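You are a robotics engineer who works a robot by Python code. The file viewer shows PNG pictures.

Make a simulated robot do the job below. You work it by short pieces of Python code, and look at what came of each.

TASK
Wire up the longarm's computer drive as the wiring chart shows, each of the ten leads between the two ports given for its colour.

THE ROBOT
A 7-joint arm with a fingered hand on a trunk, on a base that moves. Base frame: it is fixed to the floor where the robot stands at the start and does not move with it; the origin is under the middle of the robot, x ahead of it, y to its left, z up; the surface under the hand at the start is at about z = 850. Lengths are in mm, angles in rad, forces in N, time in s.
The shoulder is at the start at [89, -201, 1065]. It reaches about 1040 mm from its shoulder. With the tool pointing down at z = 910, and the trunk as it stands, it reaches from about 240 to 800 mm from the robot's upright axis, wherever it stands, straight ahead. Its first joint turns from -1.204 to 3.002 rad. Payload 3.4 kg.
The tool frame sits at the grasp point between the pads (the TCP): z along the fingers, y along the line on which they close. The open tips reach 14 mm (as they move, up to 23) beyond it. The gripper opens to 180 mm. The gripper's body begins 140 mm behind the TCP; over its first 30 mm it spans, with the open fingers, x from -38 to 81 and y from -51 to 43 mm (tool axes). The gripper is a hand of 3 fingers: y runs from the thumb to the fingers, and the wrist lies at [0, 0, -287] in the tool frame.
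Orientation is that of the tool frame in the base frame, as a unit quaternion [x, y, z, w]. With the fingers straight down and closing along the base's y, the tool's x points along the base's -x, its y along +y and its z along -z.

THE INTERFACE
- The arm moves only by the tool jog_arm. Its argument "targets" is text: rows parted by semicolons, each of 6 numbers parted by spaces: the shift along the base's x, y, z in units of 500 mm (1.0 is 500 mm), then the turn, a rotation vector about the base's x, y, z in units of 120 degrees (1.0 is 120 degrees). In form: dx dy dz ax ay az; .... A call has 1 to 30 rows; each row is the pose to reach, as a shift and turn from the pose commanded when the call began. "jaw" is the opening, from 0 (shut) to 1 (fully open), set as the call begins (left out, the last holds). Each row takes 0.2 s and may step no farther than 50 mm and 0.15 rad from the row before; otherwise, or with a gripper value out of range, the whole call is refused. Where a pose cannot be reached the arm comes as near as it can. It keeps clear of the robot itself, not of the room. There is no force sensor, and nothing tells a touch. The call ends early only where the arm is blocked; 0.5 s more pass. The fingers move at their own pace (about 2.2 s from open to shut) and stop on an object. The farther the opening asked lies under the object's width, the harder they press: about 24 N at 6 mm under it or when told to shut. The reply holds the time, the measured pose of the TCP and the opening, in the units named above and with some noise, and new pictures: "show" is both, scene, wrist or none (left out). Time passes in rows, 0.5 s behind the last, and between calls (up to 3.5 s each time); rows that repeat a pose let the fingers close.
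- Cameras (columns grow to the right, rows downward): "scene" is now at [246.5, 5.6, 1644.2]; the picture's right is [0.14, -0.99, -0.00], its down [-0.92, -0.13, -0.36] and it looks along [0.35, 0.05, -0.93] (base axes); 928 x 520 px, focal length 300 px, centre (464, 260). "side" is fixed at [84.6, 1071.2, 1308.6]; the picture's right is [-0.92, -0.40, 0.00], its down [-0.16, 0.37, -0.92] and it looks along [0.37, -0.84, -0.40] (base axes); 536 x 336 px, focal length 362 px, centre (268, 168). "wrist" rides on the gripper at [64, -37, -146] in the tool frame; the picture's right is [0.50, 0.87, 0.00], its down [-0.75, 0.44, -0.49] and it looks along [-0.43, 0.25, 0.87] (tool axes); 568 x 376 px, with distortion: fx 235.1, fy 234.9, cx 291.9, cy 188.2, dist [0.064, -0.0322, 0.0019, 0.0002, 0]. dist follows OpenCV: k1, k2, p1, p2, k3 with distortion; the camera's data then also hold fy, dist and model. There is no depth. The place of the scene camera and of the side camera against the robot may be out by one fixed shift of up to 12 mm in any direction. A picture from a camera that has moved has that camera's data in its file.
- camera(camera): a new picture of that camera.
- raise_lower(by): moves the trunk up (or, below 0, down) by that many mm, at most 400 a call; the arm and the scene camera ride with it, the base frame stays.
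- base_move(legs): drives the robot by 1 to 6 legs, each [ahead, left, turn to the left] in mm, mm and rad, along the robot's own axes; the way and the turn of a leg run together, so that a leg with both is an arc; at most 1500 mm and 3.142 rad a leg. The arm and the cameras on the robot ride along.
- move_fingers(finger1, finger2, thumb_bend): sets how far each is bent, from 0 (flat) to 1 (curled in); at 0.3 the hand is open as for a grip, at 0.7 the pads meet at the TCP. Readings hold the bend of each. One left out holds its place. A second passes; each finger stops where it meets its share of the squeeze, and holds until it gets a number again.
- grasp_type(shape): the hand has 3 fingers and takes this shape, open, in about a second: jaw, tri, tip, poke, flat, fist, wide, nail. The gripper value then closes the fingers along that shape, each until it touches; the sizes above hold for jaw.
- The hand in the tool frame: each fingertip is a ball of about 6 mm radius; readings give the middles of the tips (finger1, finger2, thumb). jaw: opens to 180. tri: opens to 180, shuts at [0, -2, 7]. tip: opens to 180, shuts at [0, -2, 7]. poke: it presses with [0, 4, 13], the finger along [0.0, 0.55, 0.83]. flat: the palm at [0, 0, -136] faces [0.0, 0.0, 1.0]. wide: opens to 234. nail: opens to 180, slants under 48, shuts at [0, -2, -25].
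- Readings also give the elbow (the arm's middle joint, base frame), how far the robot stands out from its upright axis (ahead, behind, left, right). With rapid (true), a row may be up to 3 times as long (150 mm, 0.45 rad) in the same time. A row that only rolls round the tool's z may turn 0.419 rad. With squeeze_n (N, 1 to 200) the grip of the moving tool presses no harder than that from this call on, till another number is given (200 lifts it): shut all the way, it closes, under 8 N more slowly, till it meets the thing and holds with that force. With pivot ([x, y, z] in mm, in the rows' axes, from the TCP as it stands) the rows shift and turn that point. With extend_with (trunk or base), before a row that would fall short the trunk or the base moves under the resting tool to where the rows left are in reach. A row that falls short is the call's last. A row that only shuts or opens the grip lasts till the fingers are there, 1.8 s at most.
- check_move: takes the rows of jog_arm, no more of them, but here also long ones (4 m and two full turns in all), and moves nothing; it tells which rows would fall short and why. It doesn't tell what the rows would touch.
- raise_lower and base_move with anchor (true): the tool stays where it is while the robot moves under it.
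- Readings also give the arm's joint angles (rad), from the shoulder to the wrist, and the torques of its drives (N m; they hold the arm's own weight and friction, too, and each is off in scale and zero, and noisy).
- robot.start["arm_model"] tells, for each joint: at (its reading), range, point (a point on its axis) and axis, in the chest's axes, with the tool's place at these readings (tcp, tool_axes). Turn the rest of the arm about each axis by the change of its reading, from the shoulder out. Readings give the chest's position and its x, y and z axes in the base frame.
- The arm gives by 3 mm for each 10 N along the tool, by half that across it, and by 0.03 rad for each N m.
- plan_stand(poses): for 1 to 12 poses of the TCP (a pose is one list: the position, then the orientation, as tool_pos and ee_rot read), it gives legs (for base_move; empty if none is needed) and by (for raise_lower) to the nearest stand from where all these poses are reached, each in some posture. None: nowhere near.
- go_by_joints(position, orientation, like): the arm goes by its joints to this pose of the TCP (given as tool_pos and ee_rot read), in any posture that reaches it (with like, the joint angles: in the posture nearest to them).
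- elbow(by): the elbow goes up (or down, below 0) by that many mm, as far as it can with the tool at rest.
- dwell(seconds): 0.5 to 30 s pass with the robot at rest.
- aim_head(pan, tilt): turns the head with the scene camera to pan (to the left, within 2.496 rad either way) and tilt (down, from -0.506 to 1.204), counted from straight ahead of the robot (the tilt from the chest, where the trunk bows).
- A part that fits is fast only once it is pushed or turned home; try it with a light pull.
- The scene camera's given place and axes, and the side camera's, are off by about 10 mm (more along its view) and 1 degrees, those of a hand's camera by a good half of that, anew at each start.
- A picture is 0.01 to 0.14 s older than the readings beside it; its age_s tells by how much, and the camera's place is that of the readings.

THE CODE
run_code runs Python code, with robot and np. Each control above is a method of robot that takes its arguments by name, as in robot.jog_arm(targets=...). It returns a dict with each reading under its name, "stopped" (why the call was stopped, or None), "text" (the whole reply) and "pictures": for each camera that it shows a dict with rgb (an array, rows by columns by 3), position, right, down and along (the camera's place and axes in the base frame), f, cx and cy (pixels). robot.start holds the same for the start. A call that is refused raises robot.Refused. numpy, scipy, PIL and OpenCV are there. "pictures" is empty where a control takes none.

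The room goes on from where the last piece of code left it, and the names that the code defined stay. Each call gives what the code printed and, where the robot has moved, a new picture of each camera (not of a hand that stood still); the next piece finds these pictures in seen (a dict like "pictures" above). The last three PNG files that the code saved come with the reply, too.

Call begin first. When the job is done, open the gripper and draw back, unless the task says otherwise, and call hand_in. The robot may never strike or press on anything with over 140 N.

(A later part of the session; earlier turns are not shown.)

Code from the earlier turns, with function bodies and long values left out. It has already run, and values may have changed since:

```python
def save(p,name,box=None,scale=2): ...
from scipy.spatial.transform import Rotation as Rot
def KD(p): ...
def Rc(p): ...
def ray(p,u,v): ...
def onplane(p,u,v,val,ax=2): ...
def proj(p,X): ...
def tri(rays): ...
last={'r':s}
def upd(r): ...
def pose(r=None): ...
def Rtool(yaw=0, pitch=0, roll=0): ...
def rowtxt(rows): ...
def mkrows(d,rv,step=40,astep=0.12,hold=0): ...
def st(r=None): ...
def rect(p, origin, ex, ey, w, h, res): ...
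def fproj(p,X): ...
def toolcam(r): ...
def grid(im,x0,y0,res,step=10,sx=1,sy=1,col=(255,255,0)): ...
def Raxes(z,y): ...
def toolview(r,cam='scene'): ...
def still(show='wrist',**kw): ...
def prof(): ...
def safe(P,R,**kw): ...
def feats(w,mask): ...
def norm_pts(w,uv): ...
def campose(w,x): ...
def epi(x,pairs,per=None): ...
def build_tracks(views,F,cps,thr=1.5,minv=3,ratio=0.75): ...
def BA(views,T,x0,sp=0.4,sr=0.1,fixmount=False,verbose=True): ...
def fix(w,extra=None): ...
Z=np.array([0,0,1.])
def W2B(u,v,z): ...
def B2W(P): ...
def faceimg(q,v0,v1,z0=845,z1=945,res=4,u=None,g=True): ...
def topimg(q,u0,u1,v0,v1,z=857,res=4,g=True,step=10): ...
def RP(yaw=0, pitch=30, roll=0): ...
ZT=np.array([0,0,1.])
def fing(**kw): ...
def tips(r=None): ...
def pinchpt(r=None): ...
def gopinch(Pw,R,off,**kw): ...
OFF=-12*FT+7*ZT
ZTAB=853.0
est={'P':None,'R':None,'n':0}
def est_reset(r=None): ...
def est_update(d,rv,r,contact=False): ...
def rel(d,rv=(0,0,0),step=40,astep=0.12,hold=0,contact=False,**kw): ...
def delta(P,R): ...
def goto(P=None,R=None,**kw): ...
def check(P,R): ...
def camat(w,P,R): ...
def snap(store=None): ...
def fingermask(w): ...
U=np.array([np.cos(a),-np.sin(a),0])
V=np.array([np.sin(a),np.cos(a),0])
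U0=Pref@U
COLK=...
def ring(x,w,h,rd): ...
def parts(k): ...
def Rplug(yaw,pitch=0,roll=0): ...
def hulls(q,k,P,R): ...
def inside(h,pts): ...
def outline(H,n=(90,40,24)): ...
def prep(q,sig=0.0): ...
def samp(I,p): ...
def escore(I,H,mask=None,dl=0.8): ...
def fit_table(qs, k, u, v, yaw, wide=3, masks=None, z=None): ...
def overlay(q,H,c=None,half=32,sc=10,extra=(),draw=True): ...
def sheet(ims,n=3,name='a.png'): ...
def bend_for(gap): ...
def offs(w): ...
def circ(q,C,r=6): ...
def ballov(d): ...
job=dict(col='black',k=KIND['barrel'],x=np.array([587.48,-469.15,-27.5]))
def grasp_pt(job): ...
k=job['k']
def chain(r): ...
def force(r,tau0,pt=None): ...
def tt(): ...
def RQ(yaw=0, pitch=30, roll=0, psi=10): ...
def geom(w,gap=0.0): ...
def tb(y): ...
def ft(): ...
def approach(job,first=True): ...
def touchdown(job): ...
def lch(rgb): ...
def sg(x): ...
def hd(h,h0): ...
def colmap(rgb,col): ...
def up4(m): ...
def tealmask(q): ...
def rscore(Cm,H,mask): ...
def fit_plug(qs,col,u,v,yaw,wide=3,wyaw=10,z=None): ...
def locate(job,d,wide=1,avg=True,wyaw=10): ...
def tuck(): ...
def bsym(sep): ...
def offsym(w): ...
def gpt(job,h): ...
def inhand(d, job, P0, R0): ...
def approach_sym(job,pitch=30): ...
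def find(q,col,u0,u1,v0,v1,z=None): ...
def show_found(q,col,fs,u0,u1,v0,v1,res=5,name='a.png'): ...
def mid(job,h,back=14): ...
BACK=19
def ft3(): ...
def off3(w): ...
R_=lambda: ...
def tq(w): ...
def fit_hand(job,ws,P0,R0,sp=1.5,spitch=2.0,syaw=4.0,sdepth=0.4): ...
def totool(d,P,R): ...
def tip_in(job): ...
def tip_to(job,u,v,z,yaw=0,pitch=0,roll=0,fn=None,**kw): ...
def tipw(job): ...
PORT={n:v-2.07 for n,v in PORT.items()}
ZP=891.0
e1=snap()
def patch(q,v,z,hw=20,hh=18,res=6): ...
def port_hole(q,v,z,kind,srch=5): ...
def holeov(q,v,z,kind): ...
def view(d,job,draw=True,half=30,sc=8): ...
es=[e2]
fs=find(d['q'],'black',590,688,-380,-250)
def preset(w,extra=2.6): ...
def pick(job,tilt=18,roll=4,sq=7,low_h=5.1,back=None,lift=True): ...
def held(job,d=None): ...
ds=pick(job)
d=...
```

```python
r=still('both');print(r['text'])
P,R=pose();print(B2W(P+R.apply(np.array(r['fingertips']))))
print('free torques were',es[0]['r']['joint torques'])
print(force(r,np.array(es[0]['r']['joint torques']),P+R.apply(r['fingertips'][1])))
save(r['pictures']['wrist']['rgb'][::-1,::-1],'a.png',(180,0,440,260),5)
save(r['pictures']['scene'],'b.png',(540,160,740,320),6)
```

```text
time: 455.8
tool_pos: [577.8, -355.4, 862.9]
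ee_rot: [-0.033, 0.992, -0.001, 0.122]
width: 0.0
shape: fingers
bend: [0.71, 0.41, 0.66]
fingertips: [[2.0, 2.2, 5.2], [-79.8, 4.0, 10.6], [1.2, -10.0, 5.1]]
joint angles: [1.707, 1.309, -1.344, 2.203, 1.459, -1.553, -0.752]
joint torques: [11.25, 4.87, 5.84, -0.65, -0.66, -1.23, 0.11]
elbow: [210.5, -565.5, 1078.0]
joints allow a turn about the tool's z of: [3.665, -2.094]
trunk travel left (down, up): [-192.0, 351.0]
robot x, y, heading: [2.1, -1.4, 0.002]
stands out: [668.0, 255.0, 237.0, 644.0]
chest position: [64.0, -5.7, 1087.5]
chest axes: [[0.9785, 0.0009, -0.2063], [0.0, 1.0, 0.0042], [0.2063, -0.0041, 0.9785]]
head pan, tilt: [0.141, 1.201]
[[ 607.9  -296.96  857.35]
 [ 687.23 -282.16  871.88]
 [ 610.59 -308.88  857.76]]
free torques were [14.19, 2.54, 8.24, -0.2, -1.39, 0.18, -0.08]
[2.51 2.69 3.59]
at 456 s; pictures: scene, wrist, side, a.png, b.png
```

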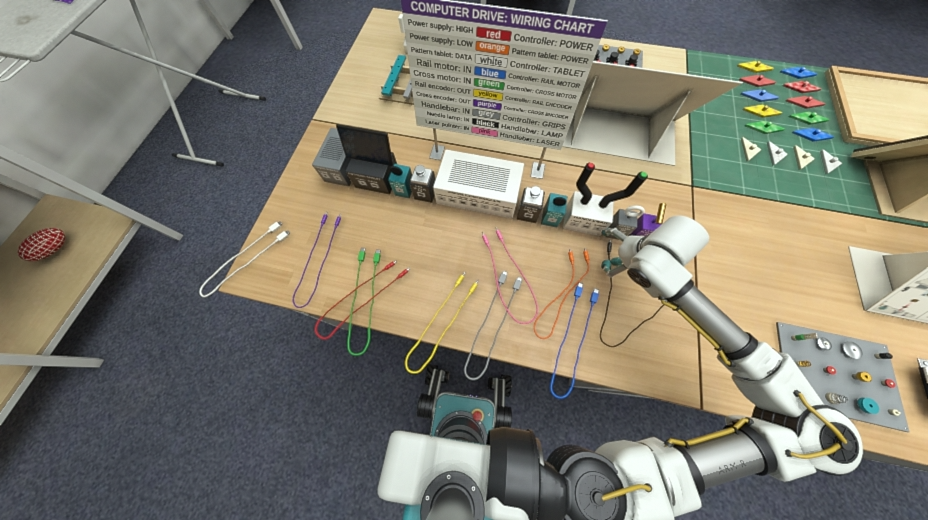

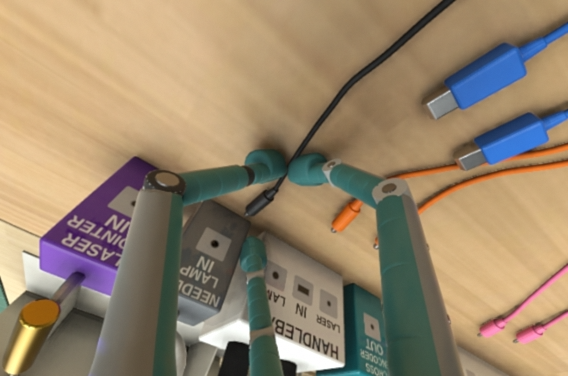

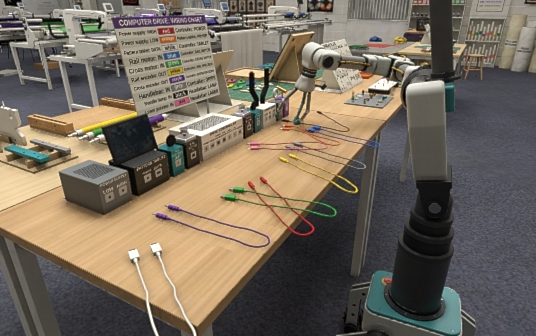

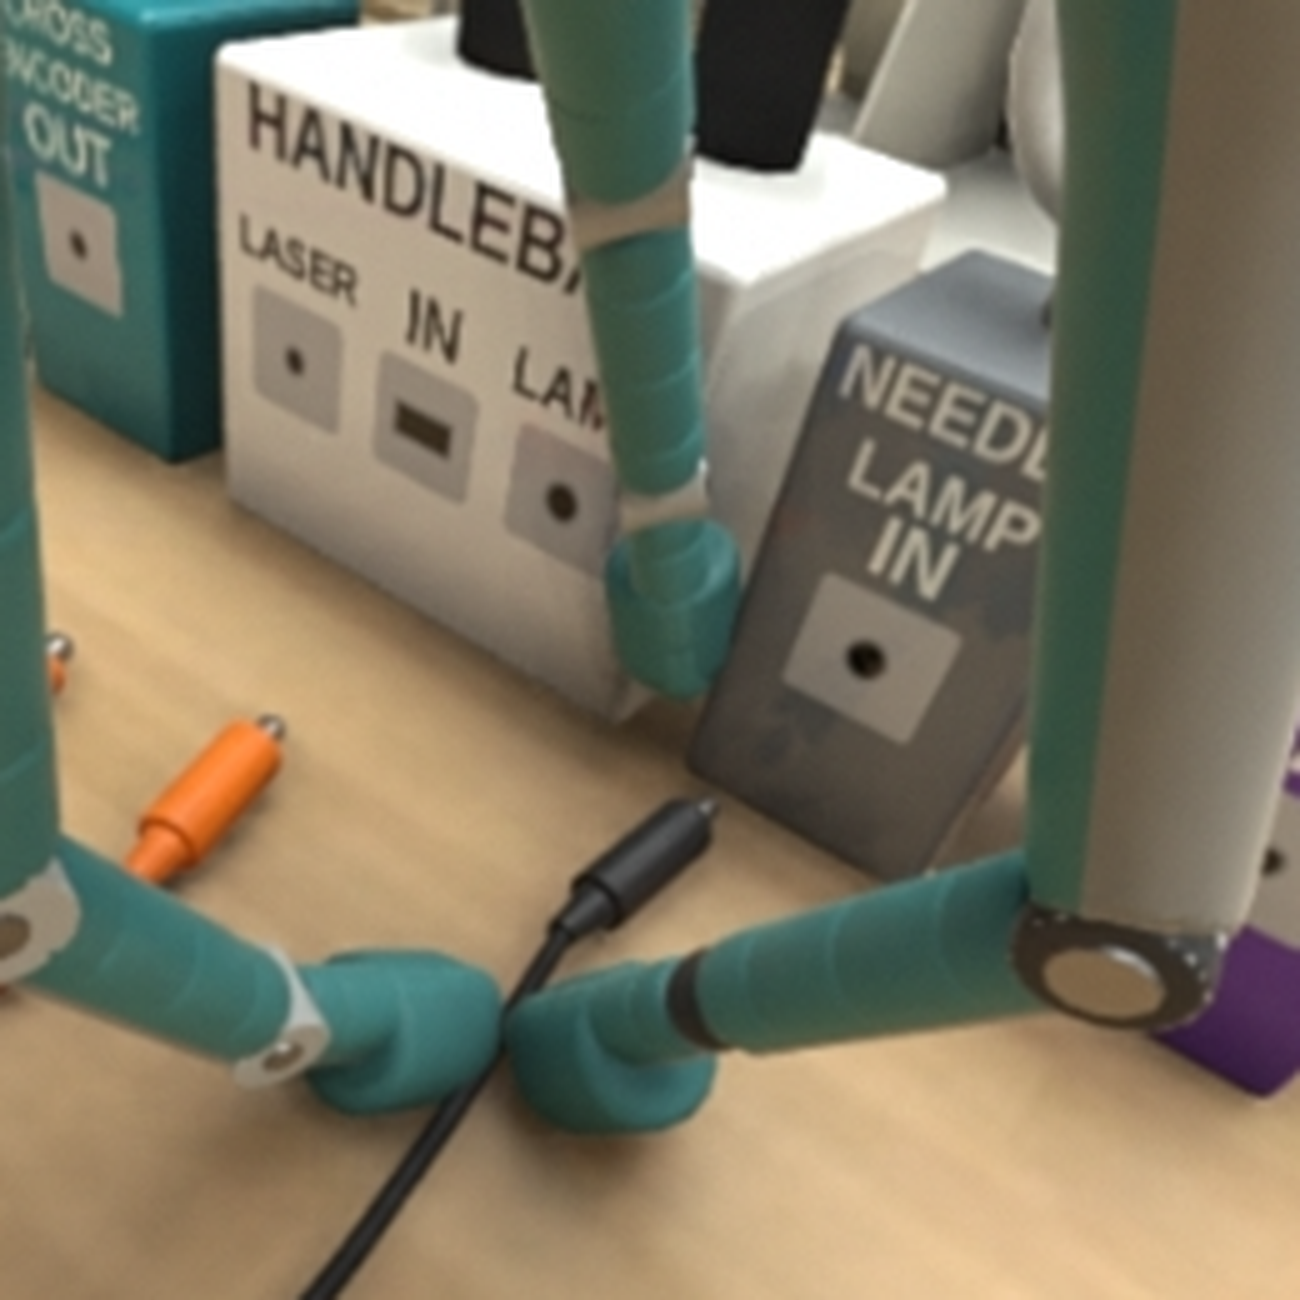

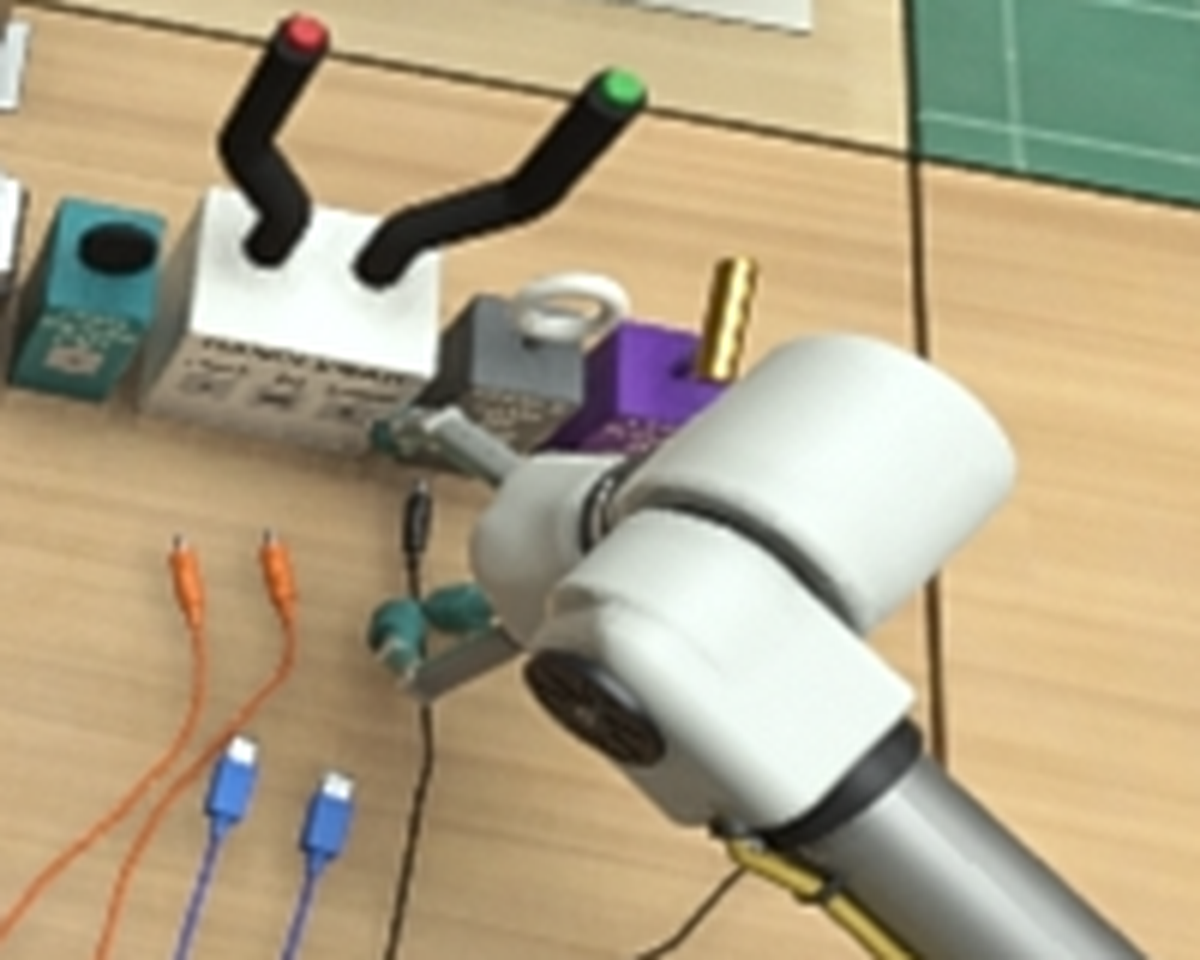

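```python
def raw(d,rv=(0,0,0),step=5,**kw):
    return upd(robot.jog_arm(targets=rowtxt(mkrows(np.array(d,float),np.array(rv,float),step)),**kw))
TAUF=np.array(es[0]['r']['joint torques'])
def rep():
    r=last['r'];P,R=pose();w=P+R.apply(np.array(r['fingertips']))
    print('tcp',B2W(P),'f2 tool',r['fingertips'][1],'world',B2W(w[1]),'low z %.1f'%min(w[0,2],w[2,2]),'F',force(r,TAUF,w[1]),r['bend'])
raw([0,0,6]);rep()
fing(finger1=0.62,thumb_bend=0.6);rep()
for i in range(4):
    raw(-V*6+Z*4);rep()
```

```text
tcp [ 606.21 -300.13  865.9 ] f2 tool [-80.1, 4.9, 11.2] world [ 684.9  -282.53  873.88] low z 860.1 F [ 0.95  2.01 -1.75] [0.71, 0.4, 0.66]
tcp [ 608.17 -299.54  866.8 ] f2 tool [-84.0, 6.0, 10.5] world [ 690.26 -280.43  876.7 ] low z 857.3 F [ 2.17 -0.02  1.55] [0.66, 0.39, 0.6]
tcp [ 607.17 -305.97  871.8 ] f2 tool [-85.9, 10.2, 9.7] world [ 690.19 -282.1   882.56] low z 858.5 F [ 1.11  2.04 -0.23] [0.62, 0.37, 0.6]
tcp [ 606.97 -311.21  874.  ] f2 tool [-89.5, 14.0, 8.7] world [ 692.59 -282.87  886.16] low z 861.9 F [ 0.14  3.44 -1.73] [0.62, 0.35, 0.6]
tcp [ 607.35 -317.3   877.3 ] f2 tool [-91.8, 19.4, 7.3] world [ 693.81 -282.96  891.5 ] low z 865.0 F [ 0.95  4.32 -2.49] [0.62, 0.33, 0.6]
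tcp [ 606.43 -321.41  879.9 ] f2 tool [-93.3, 23.3, 8.0] world [ 693.65 -282.42  893.47] low z 867.7 F [ 0.74  6.54 -3.23] [0.62, 0.32, 0.6]
at 462 s; pictures: scene, wrist, side
```

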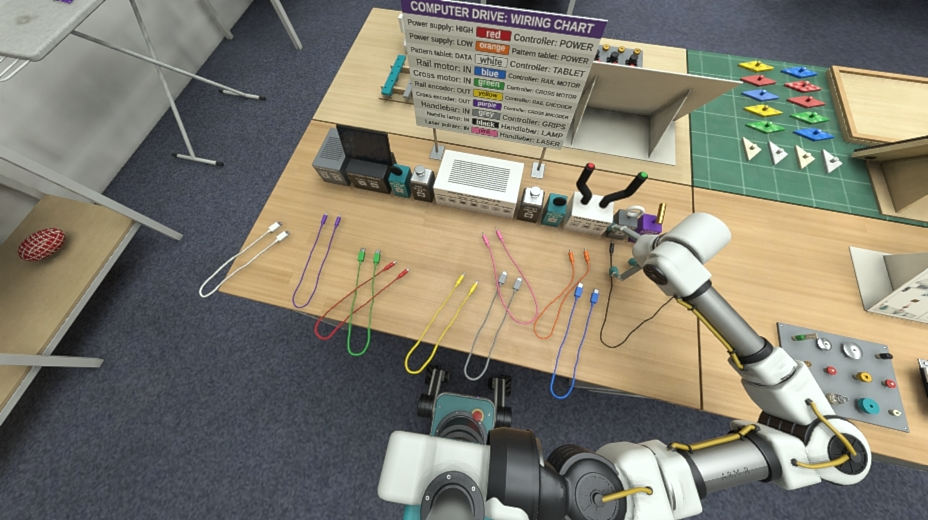

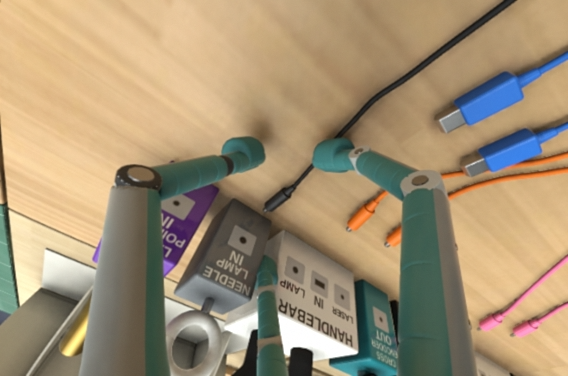

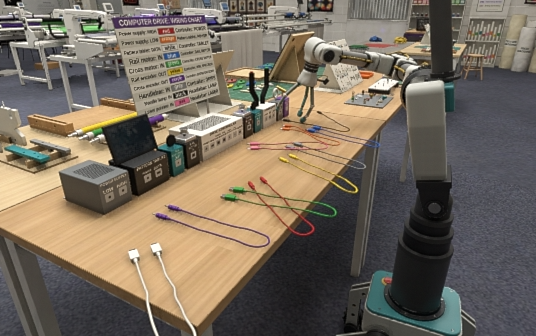

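```python
for i in range(3):
    raw(V*6+Z*2);rep()
for i in range(8):
    raw(-U*8+Z*3);rep()
    P,R=pose();w=B2W(P+R.apply(last['r']['fingertips'][1]))
    if w[0]<675: break
    if np.linalg.norm(force(last['r'],TAUF,W2B(*w)))>20: break
```

```text
tcp [ 607.65 -318.38  883.4 ] f2 tool [-93.2, 21.4, 7.1] world [ 695.3  -282.37  898.07] low z 871.1 F [ 0.41  2.36 -1.1 ] [0.62, 0.32, 0.6]
tcp [ 607.9  -312.53  885.8 ] f2 tool [-92.3, 15.7, 7.5] world [ 695.75 -282.64  900.31] low z 873.5 F [ 0.41  1.23 -0.75] [0.62, 0.34, 0.6]
tcp [ 607.28 -304.95  888.9 ] f2 tool [-91.0, 9.8, 7.8] world [ 694.87 -281.07  902.85] low z 876.5 F [ 1.25  0.41 -0.57] [0.62, 0.35, 0.6]
tcp [ 599.51 -305.69  891.5 ] f2 tool [-87.9, 8.6, 8.2] world [ 684.32 -283.31  904.71] low z 879.1 F [ 0.92  1.24 -0.25] [0.62, 0.36, 0.6]
tcp [ 590.41 -307.16  892.6 ] f2 tool [-86.1, 7.1, 7.9] world [ 673.76 -286.89  905.54] low z 880.3 F [ 1.13  0.28 -0.11] [0.62, 0.38, 0.6]
at 467 s; pictures: scene, wrist, side
```

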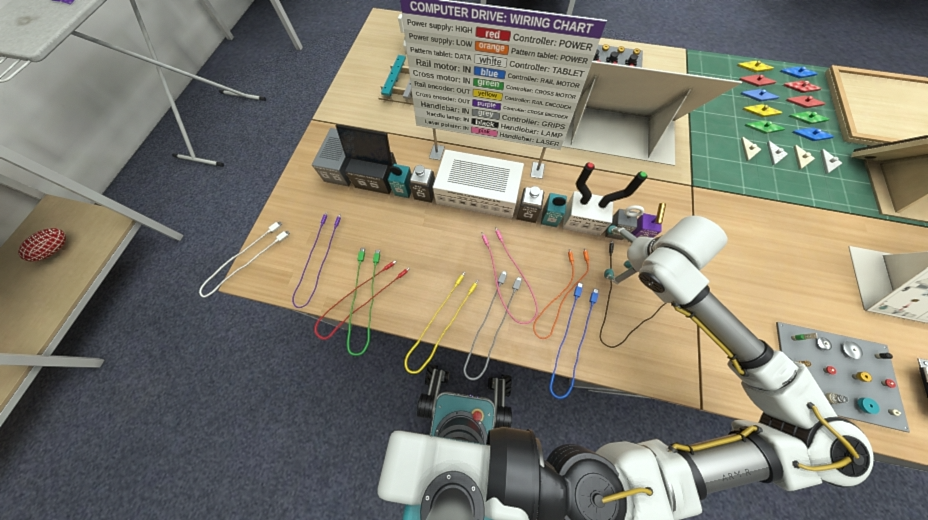

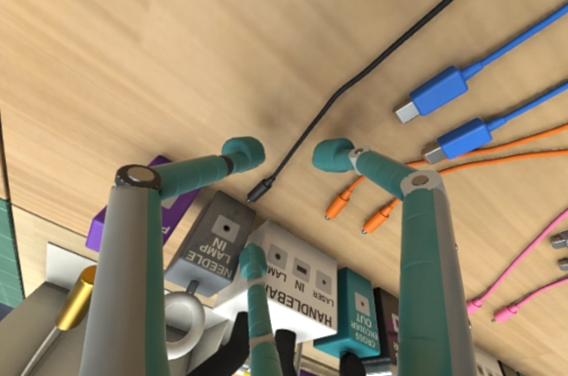

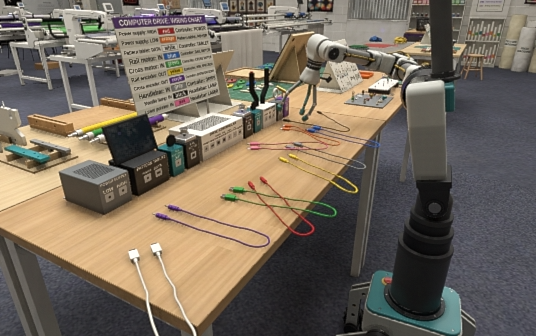

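```python
raw(-U*60+Z*60,step=20)
still('none',squeeze_n=200)
upd(robot.grasp_type(shape='jaw'));still('none',jaw=0.12);still('none');print(ft3());est_reset()
def est_update(d,rv,r,contact=False):
    P,R=pose(r)
    est['P']=est['P']+d;est['R']=Rot.from_rotvec(rv)*est['R']
    e=P-est['P'];er=(R*est['R'].inv()).as_rotvec()
    lim=(7,0.05) if contact else (4.5,0.022)
    if np.linalg.norm(e)>lim[0] or np.linalg.norm(er)>lim[1]:
        raise RuntimeError('pose off the command by %s %s'%(e,er))
    if contact: return
    if np.linalg.norm(d)<0.3 and np.linalg.norm(rv)<0.002: return
    if np.linalg.norm(d)>60 or np.linalg.norm(rv)>0.15: est['n']=min(est['n'],3)
    est['n']=min(est['n']+1,8);g=1/est['n']
    est['P']=est['P']+g*e;est['R']=Rot.from_rotvec(g*er)*est['R']
AZ=np.radians([30,150,-90])
def hand_pts(t=None):
    t=np.array(last['r']['fingertips'] if t is None else t);out=[]
    for i in range(3):
        e=np.array([np.cos(AZ[i]),np.sin(AZ[i]),0]);rr_=t[i]@e
        base=np.array([33.,-137]);tip=np.array([rr_,t[i][2]]);L1,L2=72.,92.
        D=min(np.linalg.norm(tip-base),L1+L2-.1);u_=(tip-base)/np.linalg.norm(tip-base);a_=(L1*L1-L2*L2+D*D)/(2*D);h_=np.sqrt(max(L1*L1-a_*a_,0))
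        kn=base+u_*a_+np.array([u_[1],-u_[0]])*h_
        K=e*kn[0]+ZT*kn[1];B=e*33-ZT*137
        for s_ in np.linspace(0,1,16): out.append(np.r_[t[i]+(K-t[i])*s_,5.3+1.2*s_])
        for s_ in np.linspace(0,1,6): out.append(np.r_[K+(B-K)*s_,8])
    for z_ in(-150,-185,-230,-287): out.append([0,0,z_,52 if z_>-200 else 75])
    out.append([70,-40,-160,28])
    return np.array(out)
def clearance(P,R,hp=None):
    hp=hand_pts() if hp is None else hp
    W=B2W(P+R.apply(hp[:,:3]));rad=hp[:,3]
    def box(u0,z1): 
        du=np.maximum(u0-W[:,0],0);dz=np.maximum(W[:,2]-z1,0);return np.hypot(du,dz)-rad
    inrow=(W[:,1]>-470)&(W[:,1]<700)
    top=np.where((W[:,1]>-15)&(W[:,1]<235),940.5,937.)
    c=np.minimum(box(U0,top),box(U0+8,1015.))
    c=np.minimum(c,box(U0+25,1100.));c=np.minimum(c,box(U0+130,1400.))
    return float(np.where(inrow,c,99).min()),float((W[:,2]-rad-ZTAB).min())
def safe(P,R,margin=0.5,tmargin=-1.5,**kw):
    d_,rv_=delta(P,R);hp=hand_pts()
    for s_ in np.linspace(0.1,1,10):
        c,ct=clearance(est['P']+d_*s_,Rot.from_rotvec(rv_*s_)*est['R'],hp)
        if c<margin or ct<tmargin: raise RuntimeError('too close: boxes %.1f table %.1f at %.1f of the way'%(c,ct,s_))
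    if np.linalg.norm(d_)>25 or np.linalg.norm(rv_)>0.1:
        t=check(P,R)
        if 'every row is in reach' not in t: raise RuntimeError('unreachable: '+t)
    return goto(P,R,**kw)
print(hand_pts()[[0,15,21]])
gopinch(W2B(600,-310,910),RP(0,15),OFF);d=snap()
fs=find(d['q'],'black',590,688,-380,-250);im1=show_found(d['q'],'black',fs,570,700,-380,-250,name=None)
im2=faceimg(d['q'],-400,-237.5,z0=815,z1=977.5,res=4)
sheet([im1,im2],2)
```

```text
[[16.0, 8.4, 7.1], [-15.2, 8.6, 8.1], [0.1, -16.9, 7.4]]
[[  16.      8.4     7.1     5.3 ]
 [  55.91   32.28  -72.28    6.5 ]
 [  28.58   16.5  -137.      8.  ]]
black [ 654.48 -305.56   -1.46] 0.73
at 475 s; pictures: scene, wrist, side, a.png
```

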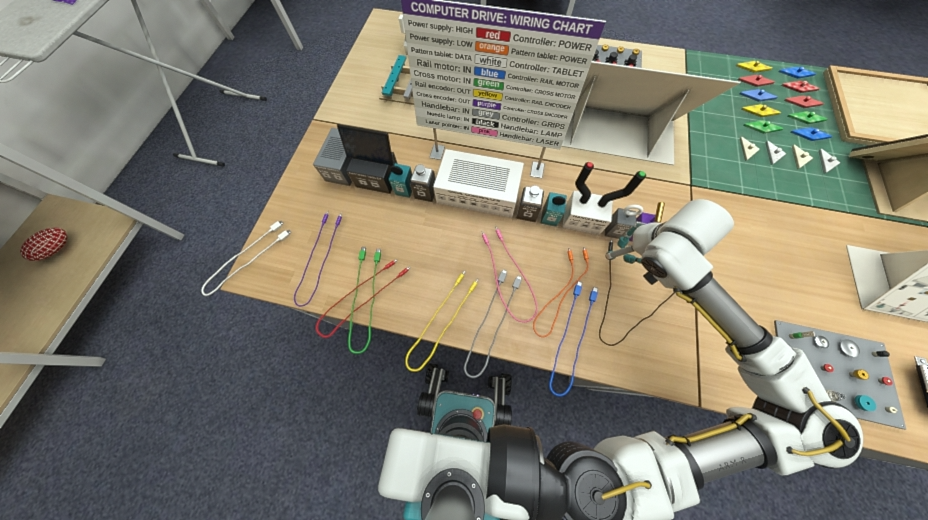

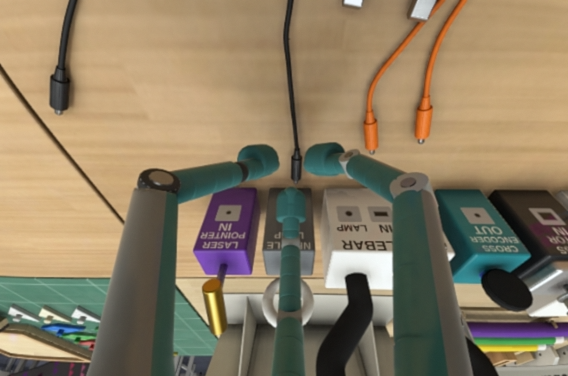

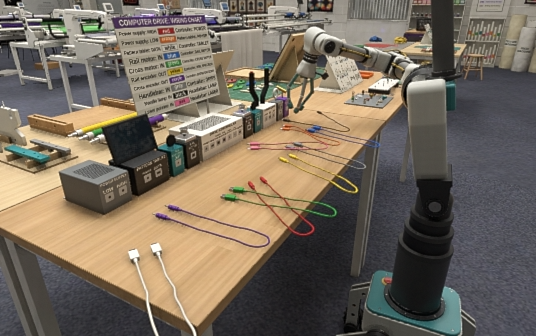

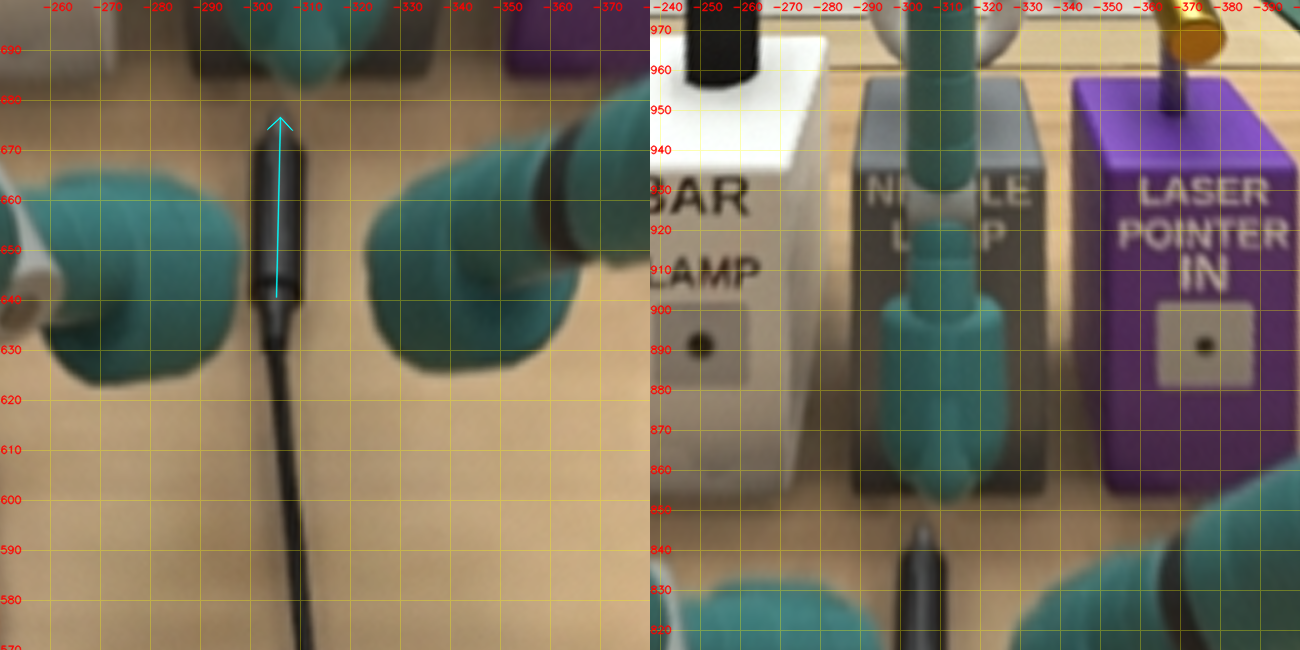

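```python
PORT={n:v+4.14 for n,v in PORT.items()}
job['x']=fs[0][0]
def pick(job,tilt=18,roll=4,sq=7,low_h=5.1,back=None,lift=True,fn=0.71):
    k=job['k'];back=back or BACK
    off=off3(k['w']);R_=lambda:RQ(job['x'][2],tilt,roll,0)
    preset(k['w'])
    gopinch(mid(job,32,back),R_(),off);d=snap();locate(job,d,3,False)
    gopinch(mid(job,17,back),R_(),off,step=8);d=snap();locate(job,d,1)
    t=np.array([[6.2,3.6,7],[-6.2,3.6,7],[0,-19,7]]);low=min((R_().apply(t-off))[:,2])
    gopinch(mid(job,low_h+3-low,back),R_(),off,step=5)
    gopinch(mid(job,low_h-low,back),R_(),off,step=2,contact=True,squeeze_n=sq,tmargin=-2.5)
    ds=[snap()];PR=locate(job,ds[0],avg=False);job['Pin'],job['Rin']=totool(ds[0],*PR)
    r=fing(finger1=fn,finger2=fn,thumb_bend=0.70);upd(robot.dwell(seconds=1));ds.append(snap());print('shut',ft3(),last['r']['bend'])
    job['Pin']=job['Pin']+[0,1.1,0]
    job['Pin'],job['Rin'],_=fit_hand(job,[ds[1]['w']],job['Pin'],job['Rin'],spitch=0.5)
    if lift:
        rel([0,0,4],step=3,contact=True);rel([0,0,8],step=6,contact=True);ds.append(snap());print('lifted',ft3())
    return ds
ds=pick(job)
if held(job)>0.25:
  rel(-U*40,step=10)
  for i in range(12):
    rel(V*6*(-1)**i+U*5*(-1)**(i//2),step=4);upd(robot.dwell(seconds=1.5));d=snap();print(last['r']['time'],round(held(job,d),2),ft3())
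    if i%4==3: ds.append(d)
    if ft3()[2][1]>-12: ds.append(d);break
sheet([view(e,job,half=34,sc=7) for e in ds],3)
```

```text
preset [[7.3, 3.9, 6.9], [-8.1, 5.0, 6.8], [0.2, -20.1, 7.2]]
fit [ 654.3  -305.21   -1.51] 0.71
fit [ 653.86 -304.54   -1.12] 0.56
fit [ 654.16 -304.2     1.45] 0.68
shut [[4.3, 1.9, 5.9], [-5.2, 3.3, 5.8], [0.2, -18.8, 8.7]] [0.7, 0.7, 0.66]
hand fit: shift [-0.54 -1.4   0.  ] yaw,pitch [ 3.57 -0.13] score 4.45 0.60
lifted [[4.3, 1.9, 5.9], [-4.7, 1.9, 5.9], [1.2, -15.8, 10.3]]
at 487 s; pictures: scene, wrist, side, a.png
```

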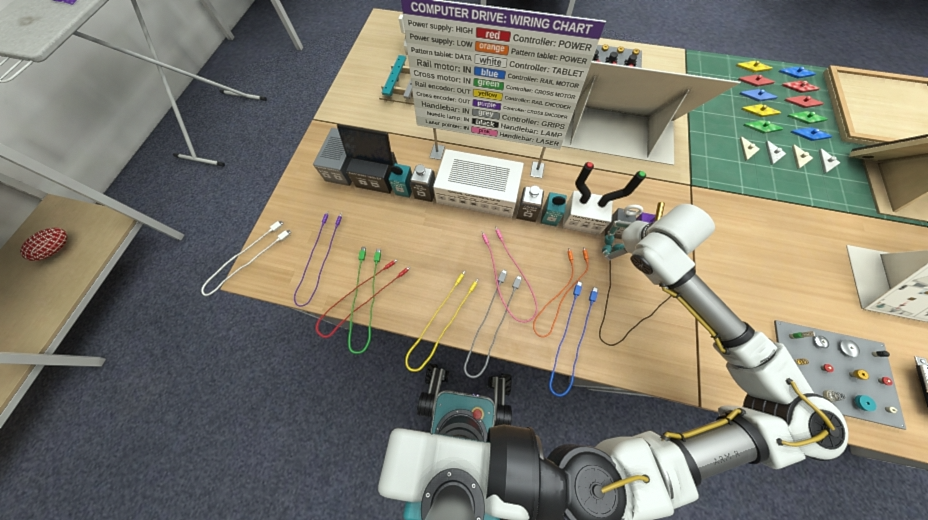

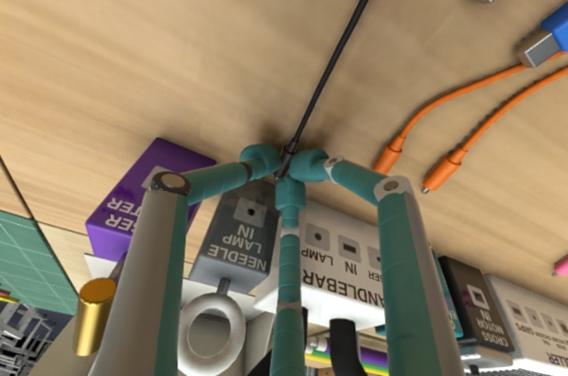

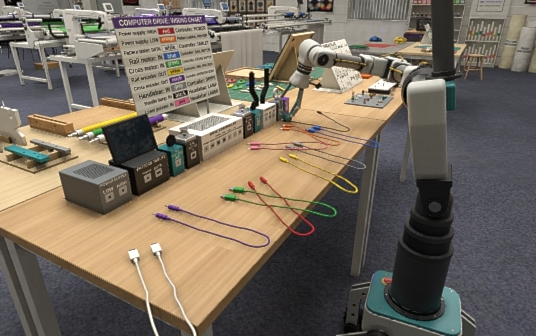

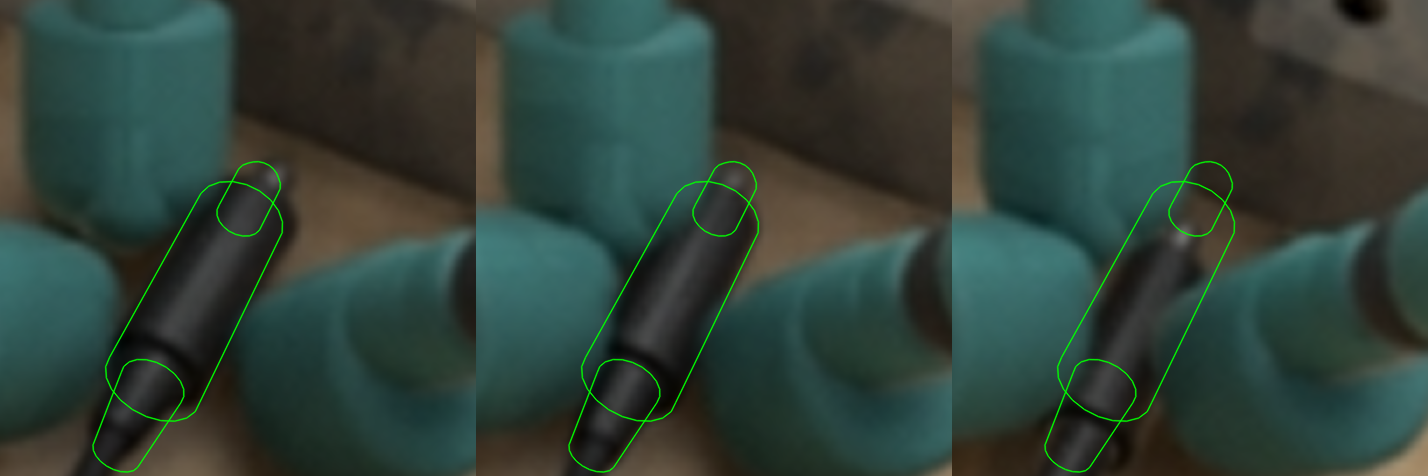

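```python
rel([0,0,15]);rel(-U*30)
preset(k['w'],12)
for j in (0.08,):
    r=still('none',jaw=j,squeeze_n=5);print(r['time'],r['shape'],r['width'],ft3())
preset(k['w'],12)
t0=last['r']['time']
r=upd(robot.jog_arm(targets=rowtxt([(np.array([0,0,0.5]),np.zeros(3))]),jaw=0,squeeze_n=3));est_update(np.array([0,0,.5]),np.zeros(3),r);print(r['time']-t0,r['shape'],r['width'],ft3())
r=still('none');print(r['time']-t0,ft3())
```

```text
preset [[7.3, 4.3, 6.9], [-8.0, 3.8, 6.9], [0.1, -28.9, 7.4]]
492.6 jaw 12.7 [[10.7, 6.2, 7.0], [-11.3, 7.5, 7.3], [0.3, -12.7, 7.2]]
preset [[6.6, 4.2, 6.6], [-7.7, 4.5, 7.0], [-0.6, -28.6, 6.7]]
1.6000000000000227 jaw 0.0 [[5.1, 1.4, 8.1], [-4.6, 1.7, 8.3], [0.2, -6.0, 7.8]]
1.8999999999999773 [[5.1, 1.4, 8.1], [-3.8, 2.0, 8.6], [0.2, -6.0, 7.8]]
at 497 s; pictures: scene, wrist, side
```

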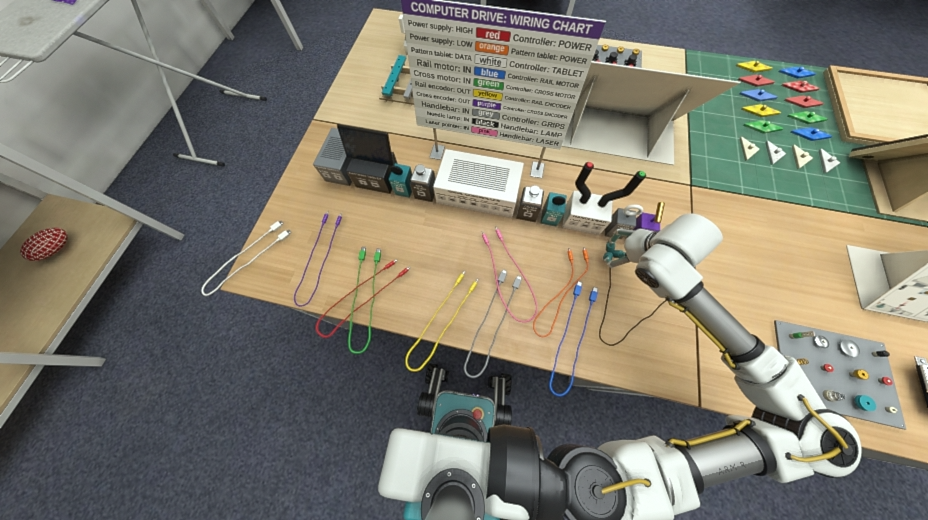

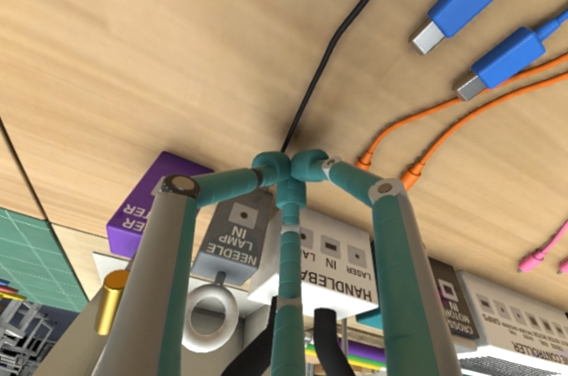

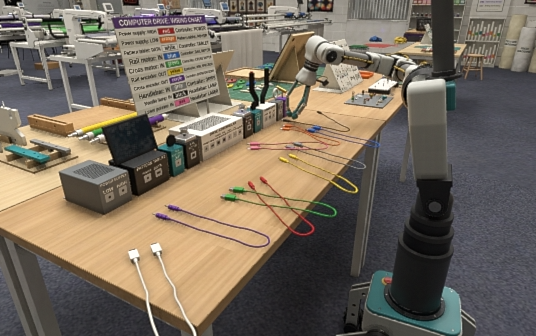

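```python
def pick(job,tilt=18,roll=3,sq=5,low_h=5.1,back=None,lift=True):
    k=job['k'];back=back or BACK
    off=off3(k['w']);R_=lambda:RQ(job['x'][2],tilt,roll,0)
    preset(k['w'])
    gopinch(mid(job,32,back),R_(),off);d=snap();locate(job,d,3,False)
    gopinch(mid(job,17,back),R_(),off,step=8);d=snap();locate(job,d,1)
    t=np.array([[6.2,3.6,7],[-6.2,3.6,7],[0,-19,7]]);low=min((R_().apply(t-off))[:,2])
    gopinch(mid(job,low_h+3-low,back),R_(),off,step=5)
    gopinch(mid(job,low_h-low,back),R_(),off,step=2,contact=True,tmargin=-2.5)
    ds=[snap()];PR=locate(job,ds[0],avg=False);job['Pin'],job['Rin']=totool(ds[0],*PR)
    r=still('none',jaw=0,squeeze_n=sq);print(ft3());upd(robot.dwell(seconds=1));ds.append(snap());print('shut',ft3(),last['r']['width'])
    job['Pin']=job['Pin']+[0,1.1,0]
    job['Pin'],job['Rin'],_=fit_hand(job,[ds[1]['w']],job['Pin'],job['Rin'],spitch=0.5)
    if lift:
        rel([0,0,4],step=3,contact=True);rel([0,0,8],step=6,contact=True);ds.append(snap());print('lifted',ft3())
    return ds
ds=pick(job)
print(held(job))
if ft3()[2][1]<-12:
  rel(-U*40,step=10)
  for i in range(12):
    rel(V*6*(-1)**i+U*5*(-1)**(i//2),step=4);upd(robot.dwell(seconds=1.5));d=snap();print(last['r']['time'],round(held(job,d),2),ft3())
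    if i%4==3: ds.append(d)
    if ft3()[2][1]>-12: ds.append(d);break
sheet([view(e,job,half=34,sc=7) for e in ds],3)
```

```text
preset [[7.2, 4.5, 6.9], [-8.0, 3.7, 6.7], [-0.4, -20.8, 6.8]]
fit [ 654.5  -302.23    5.42] 0.73
fit [ 654.31 -302.18    6.04] 0.53
fit [ 654.49 -301.5     5.88] 0.7
[[4.6, 2.7, 6.2], [-4.5, 2.1, 6.8], [0.8, -17.1, 6.3]]
shut [[4.2, 3.1, 6.6], [-5.3, 3.3, 7.2], [0.8, -16.0, 7.3]] 10.5
hand fit: shift [-0.18 -0.3   0.05] yaw,pitch [-0.33 -0.1 ] score 4.20 0.40
lifted [[4.2, 3.1, 6.6], [-5.3, 3.3, 7.2], [0.8, -16.0, 7.3]]
0.3300029351011904
512.6 0.4 [[4.2, 3.1, 6.6], [-5.3, 3.3, 7.2], [0.8, -16.0, 7.3]]
515.3 0.39 [[4.2, 3.1, 6.6], [-5.3, 3.3, 7.2], [0.8, -16.0, 7.3]]
517.9 0.38 [[4.2, 3.1, 6.6], [-5.3, 3.3, 7.2], [0.8, -16.0, 7.3]]
520.5 0.39 [[4.2, 3.1, 6.6], [-5.3, 3.3, 7.2], [0.8, -16.0, 7.3]]
523.1 0.38 [[4.2, 3.1, 6.6], [-5.3, 3.3, 7.2], [0.8, -16.0, 7.3]]
525.8 0.36 [[4.2, 3.1, 6.6], [-5.3, 3.3, 7.2], [0.8, -16.0, 7.3]]
528.6 0.38 [[4.2, 3.1, 6.6], [-5.3, 3.3, 7.2], [0.8, -16.0, 7.3]]
531.2 0.4 [[4.2, 3.1, 6.6], [-5.3, 3.3, 7.2], [0.8, -16.0, 7.3]]
533.8 0.36 [[4.2, 3.1, 6.6], [-5.3, 3.3, 7.2], [0.8, -16.0, 7.3]]
536.4 0.37 [[4.2, 3.1, 6.6], [-5.3, 3.3, 7.2], [0.8, -16.0, 7.3]]
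539.0 0.38 [[4.2, 3.1, 6.6], [-5.3, 3.3, 7.2], [0.8, -16.0, 7.3]]
541.6 0.37 [[4.2, 3.1, 6.6], [-5.3, 3.3, 7.2], [0.8, -16.0, 7.3]]
at 542 s; pictures: scene, wrist, side, a.png
```

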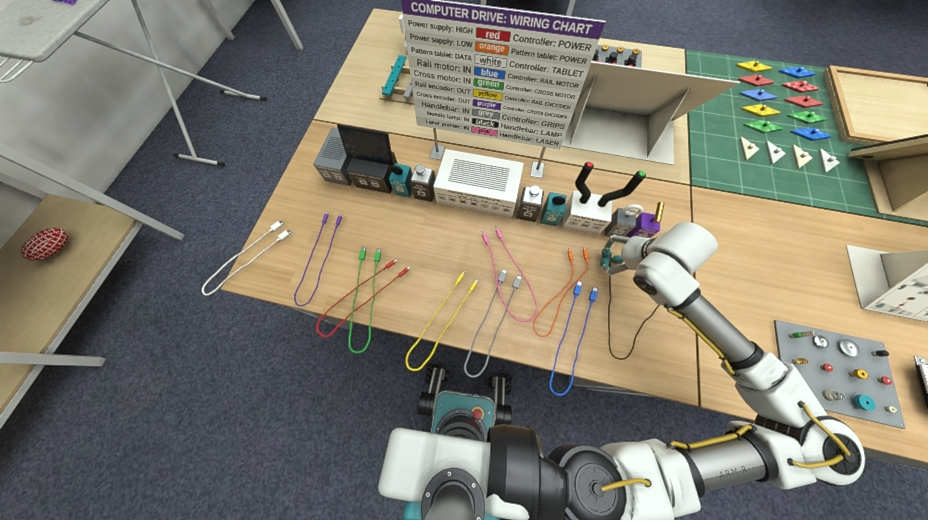

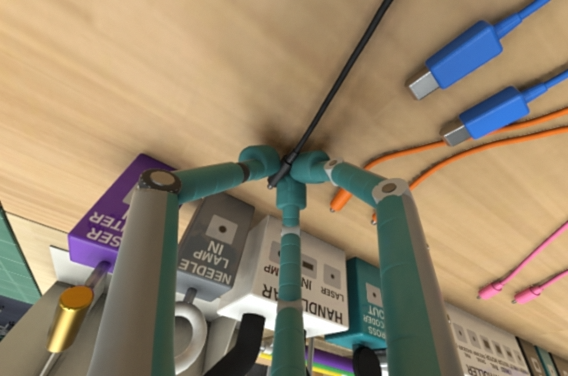

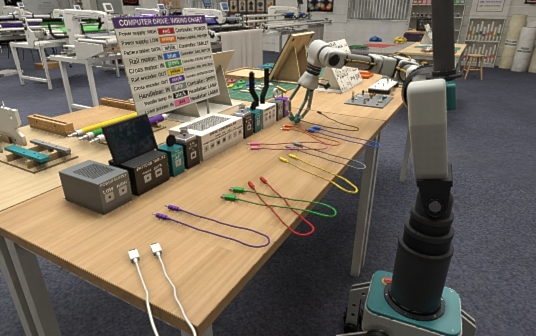

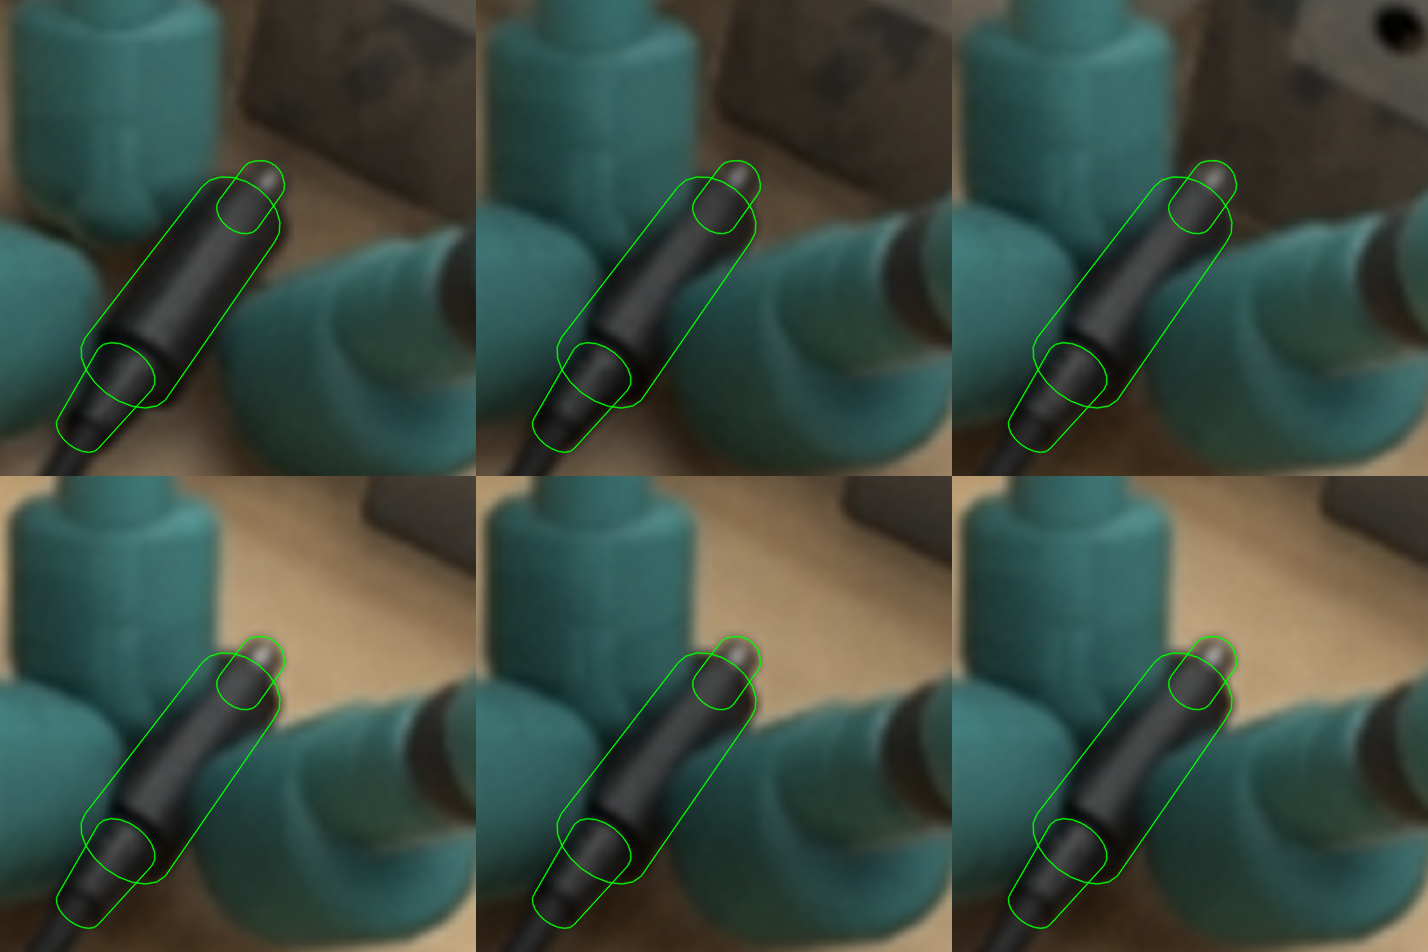

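```python
def chk_held(job,d):
    h=held(job,d)
    if h<0.5*job.get('h0',0.4) or ft3()[2][1]>job.get('ty',-16)+3:
        sheet([view(d,job,half=45,sc=8)],1);raise RuntimeError('grip changed %.2f %s'%(h,ft3()))
    return h
job['Pin'],job['Rin'],job['h0']=fit_hand(job,[x['w'] for x in ds[-3:]],job['Pin'],job['Rin']);job['ty']=ft3()[2][1]
def line_up(job,name,gaps=(24,17,12,8,5,2.5)):
    kind=COLK[job['col']];v,z=PORT[name],ZP;es=[];hs=[]
    for gap in gaps:
        tip_to(job,U0-gap,v,z,step=10 if not es else 4);e=snap();es.append(e);h=chk_held(job,e)
        hh=port_hole(e['q'],v,z,kind)
        if hh[2]>0.8 and gap>=7: hs.append(hh[:2]);v,z=np.mean(hs[-3:],0)
        print(gap,'hole',np.array(hh),'tip',tipw(job),'held %.2f'%h)
    job['port']=(v,z)
    return es
tip_to(job,U0-40,PORT['lampIN'],ZP,step=10)
es=line_up(job,'lampIN');print(clearance(est['P'],est['R']))
sheet([view(e,job) for e in es],3)
```

```text
hand fit: shift [-0.02  0.21  0.05] yaw,pitch [ 0.05 -1.1 ] score 4.98 0.38
24 hole [-310.9   890.22    0.98] tip [ 664.85 -311.27  891.08] held 0.35
17 hole [-310.44  890.37    0.98] tip [ 671.73 -310.95  890.24] held 0.33
12 hole [-310.83  890.62    0.97] tip [ 676.91 -310.66  890.21] held 0.34
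8 hole [-310.76  890.28    0.94] tip [ 680.87 -310.66  890.34] held 0.31
5 hole [-311.28  891.08    0.7 ] tip [ 683.9  -310.73  890.55] held 0.31
Traceback (most recent call last):
  File "code57", line 18, in <module>
    es=line_up(job,'lampIN');print(clearance(est['P'],est['R']))
  File "code57", line 11, in line_up
    tip_to(job,U0-gap,v,z,step=10 if not es else 4);e=snap();es.append(e);h=chk_held(job,e)
                                                                            ~~~~~~~~^^^^^^^
  File "code57", line 5, in chk_held
    sheet([view(d,job,half=45,sc=8)],1);raise RuntimeError('grip changed %.2f %s'%(h,ft3()))
                                        ^^^^^^^^^^^^^^^^^^^^^^^^^^^^^^^^^^^^^^^^^^^^^^^^^^^^
RuntimeError: grip changed -0.09 [[5.3, 2.7, 8.0], [-5.5, 1.6, 7.9], [0.4, -6.5, 7.3]]
at 550 s; pictures: scene, wrist, side, a.png
```

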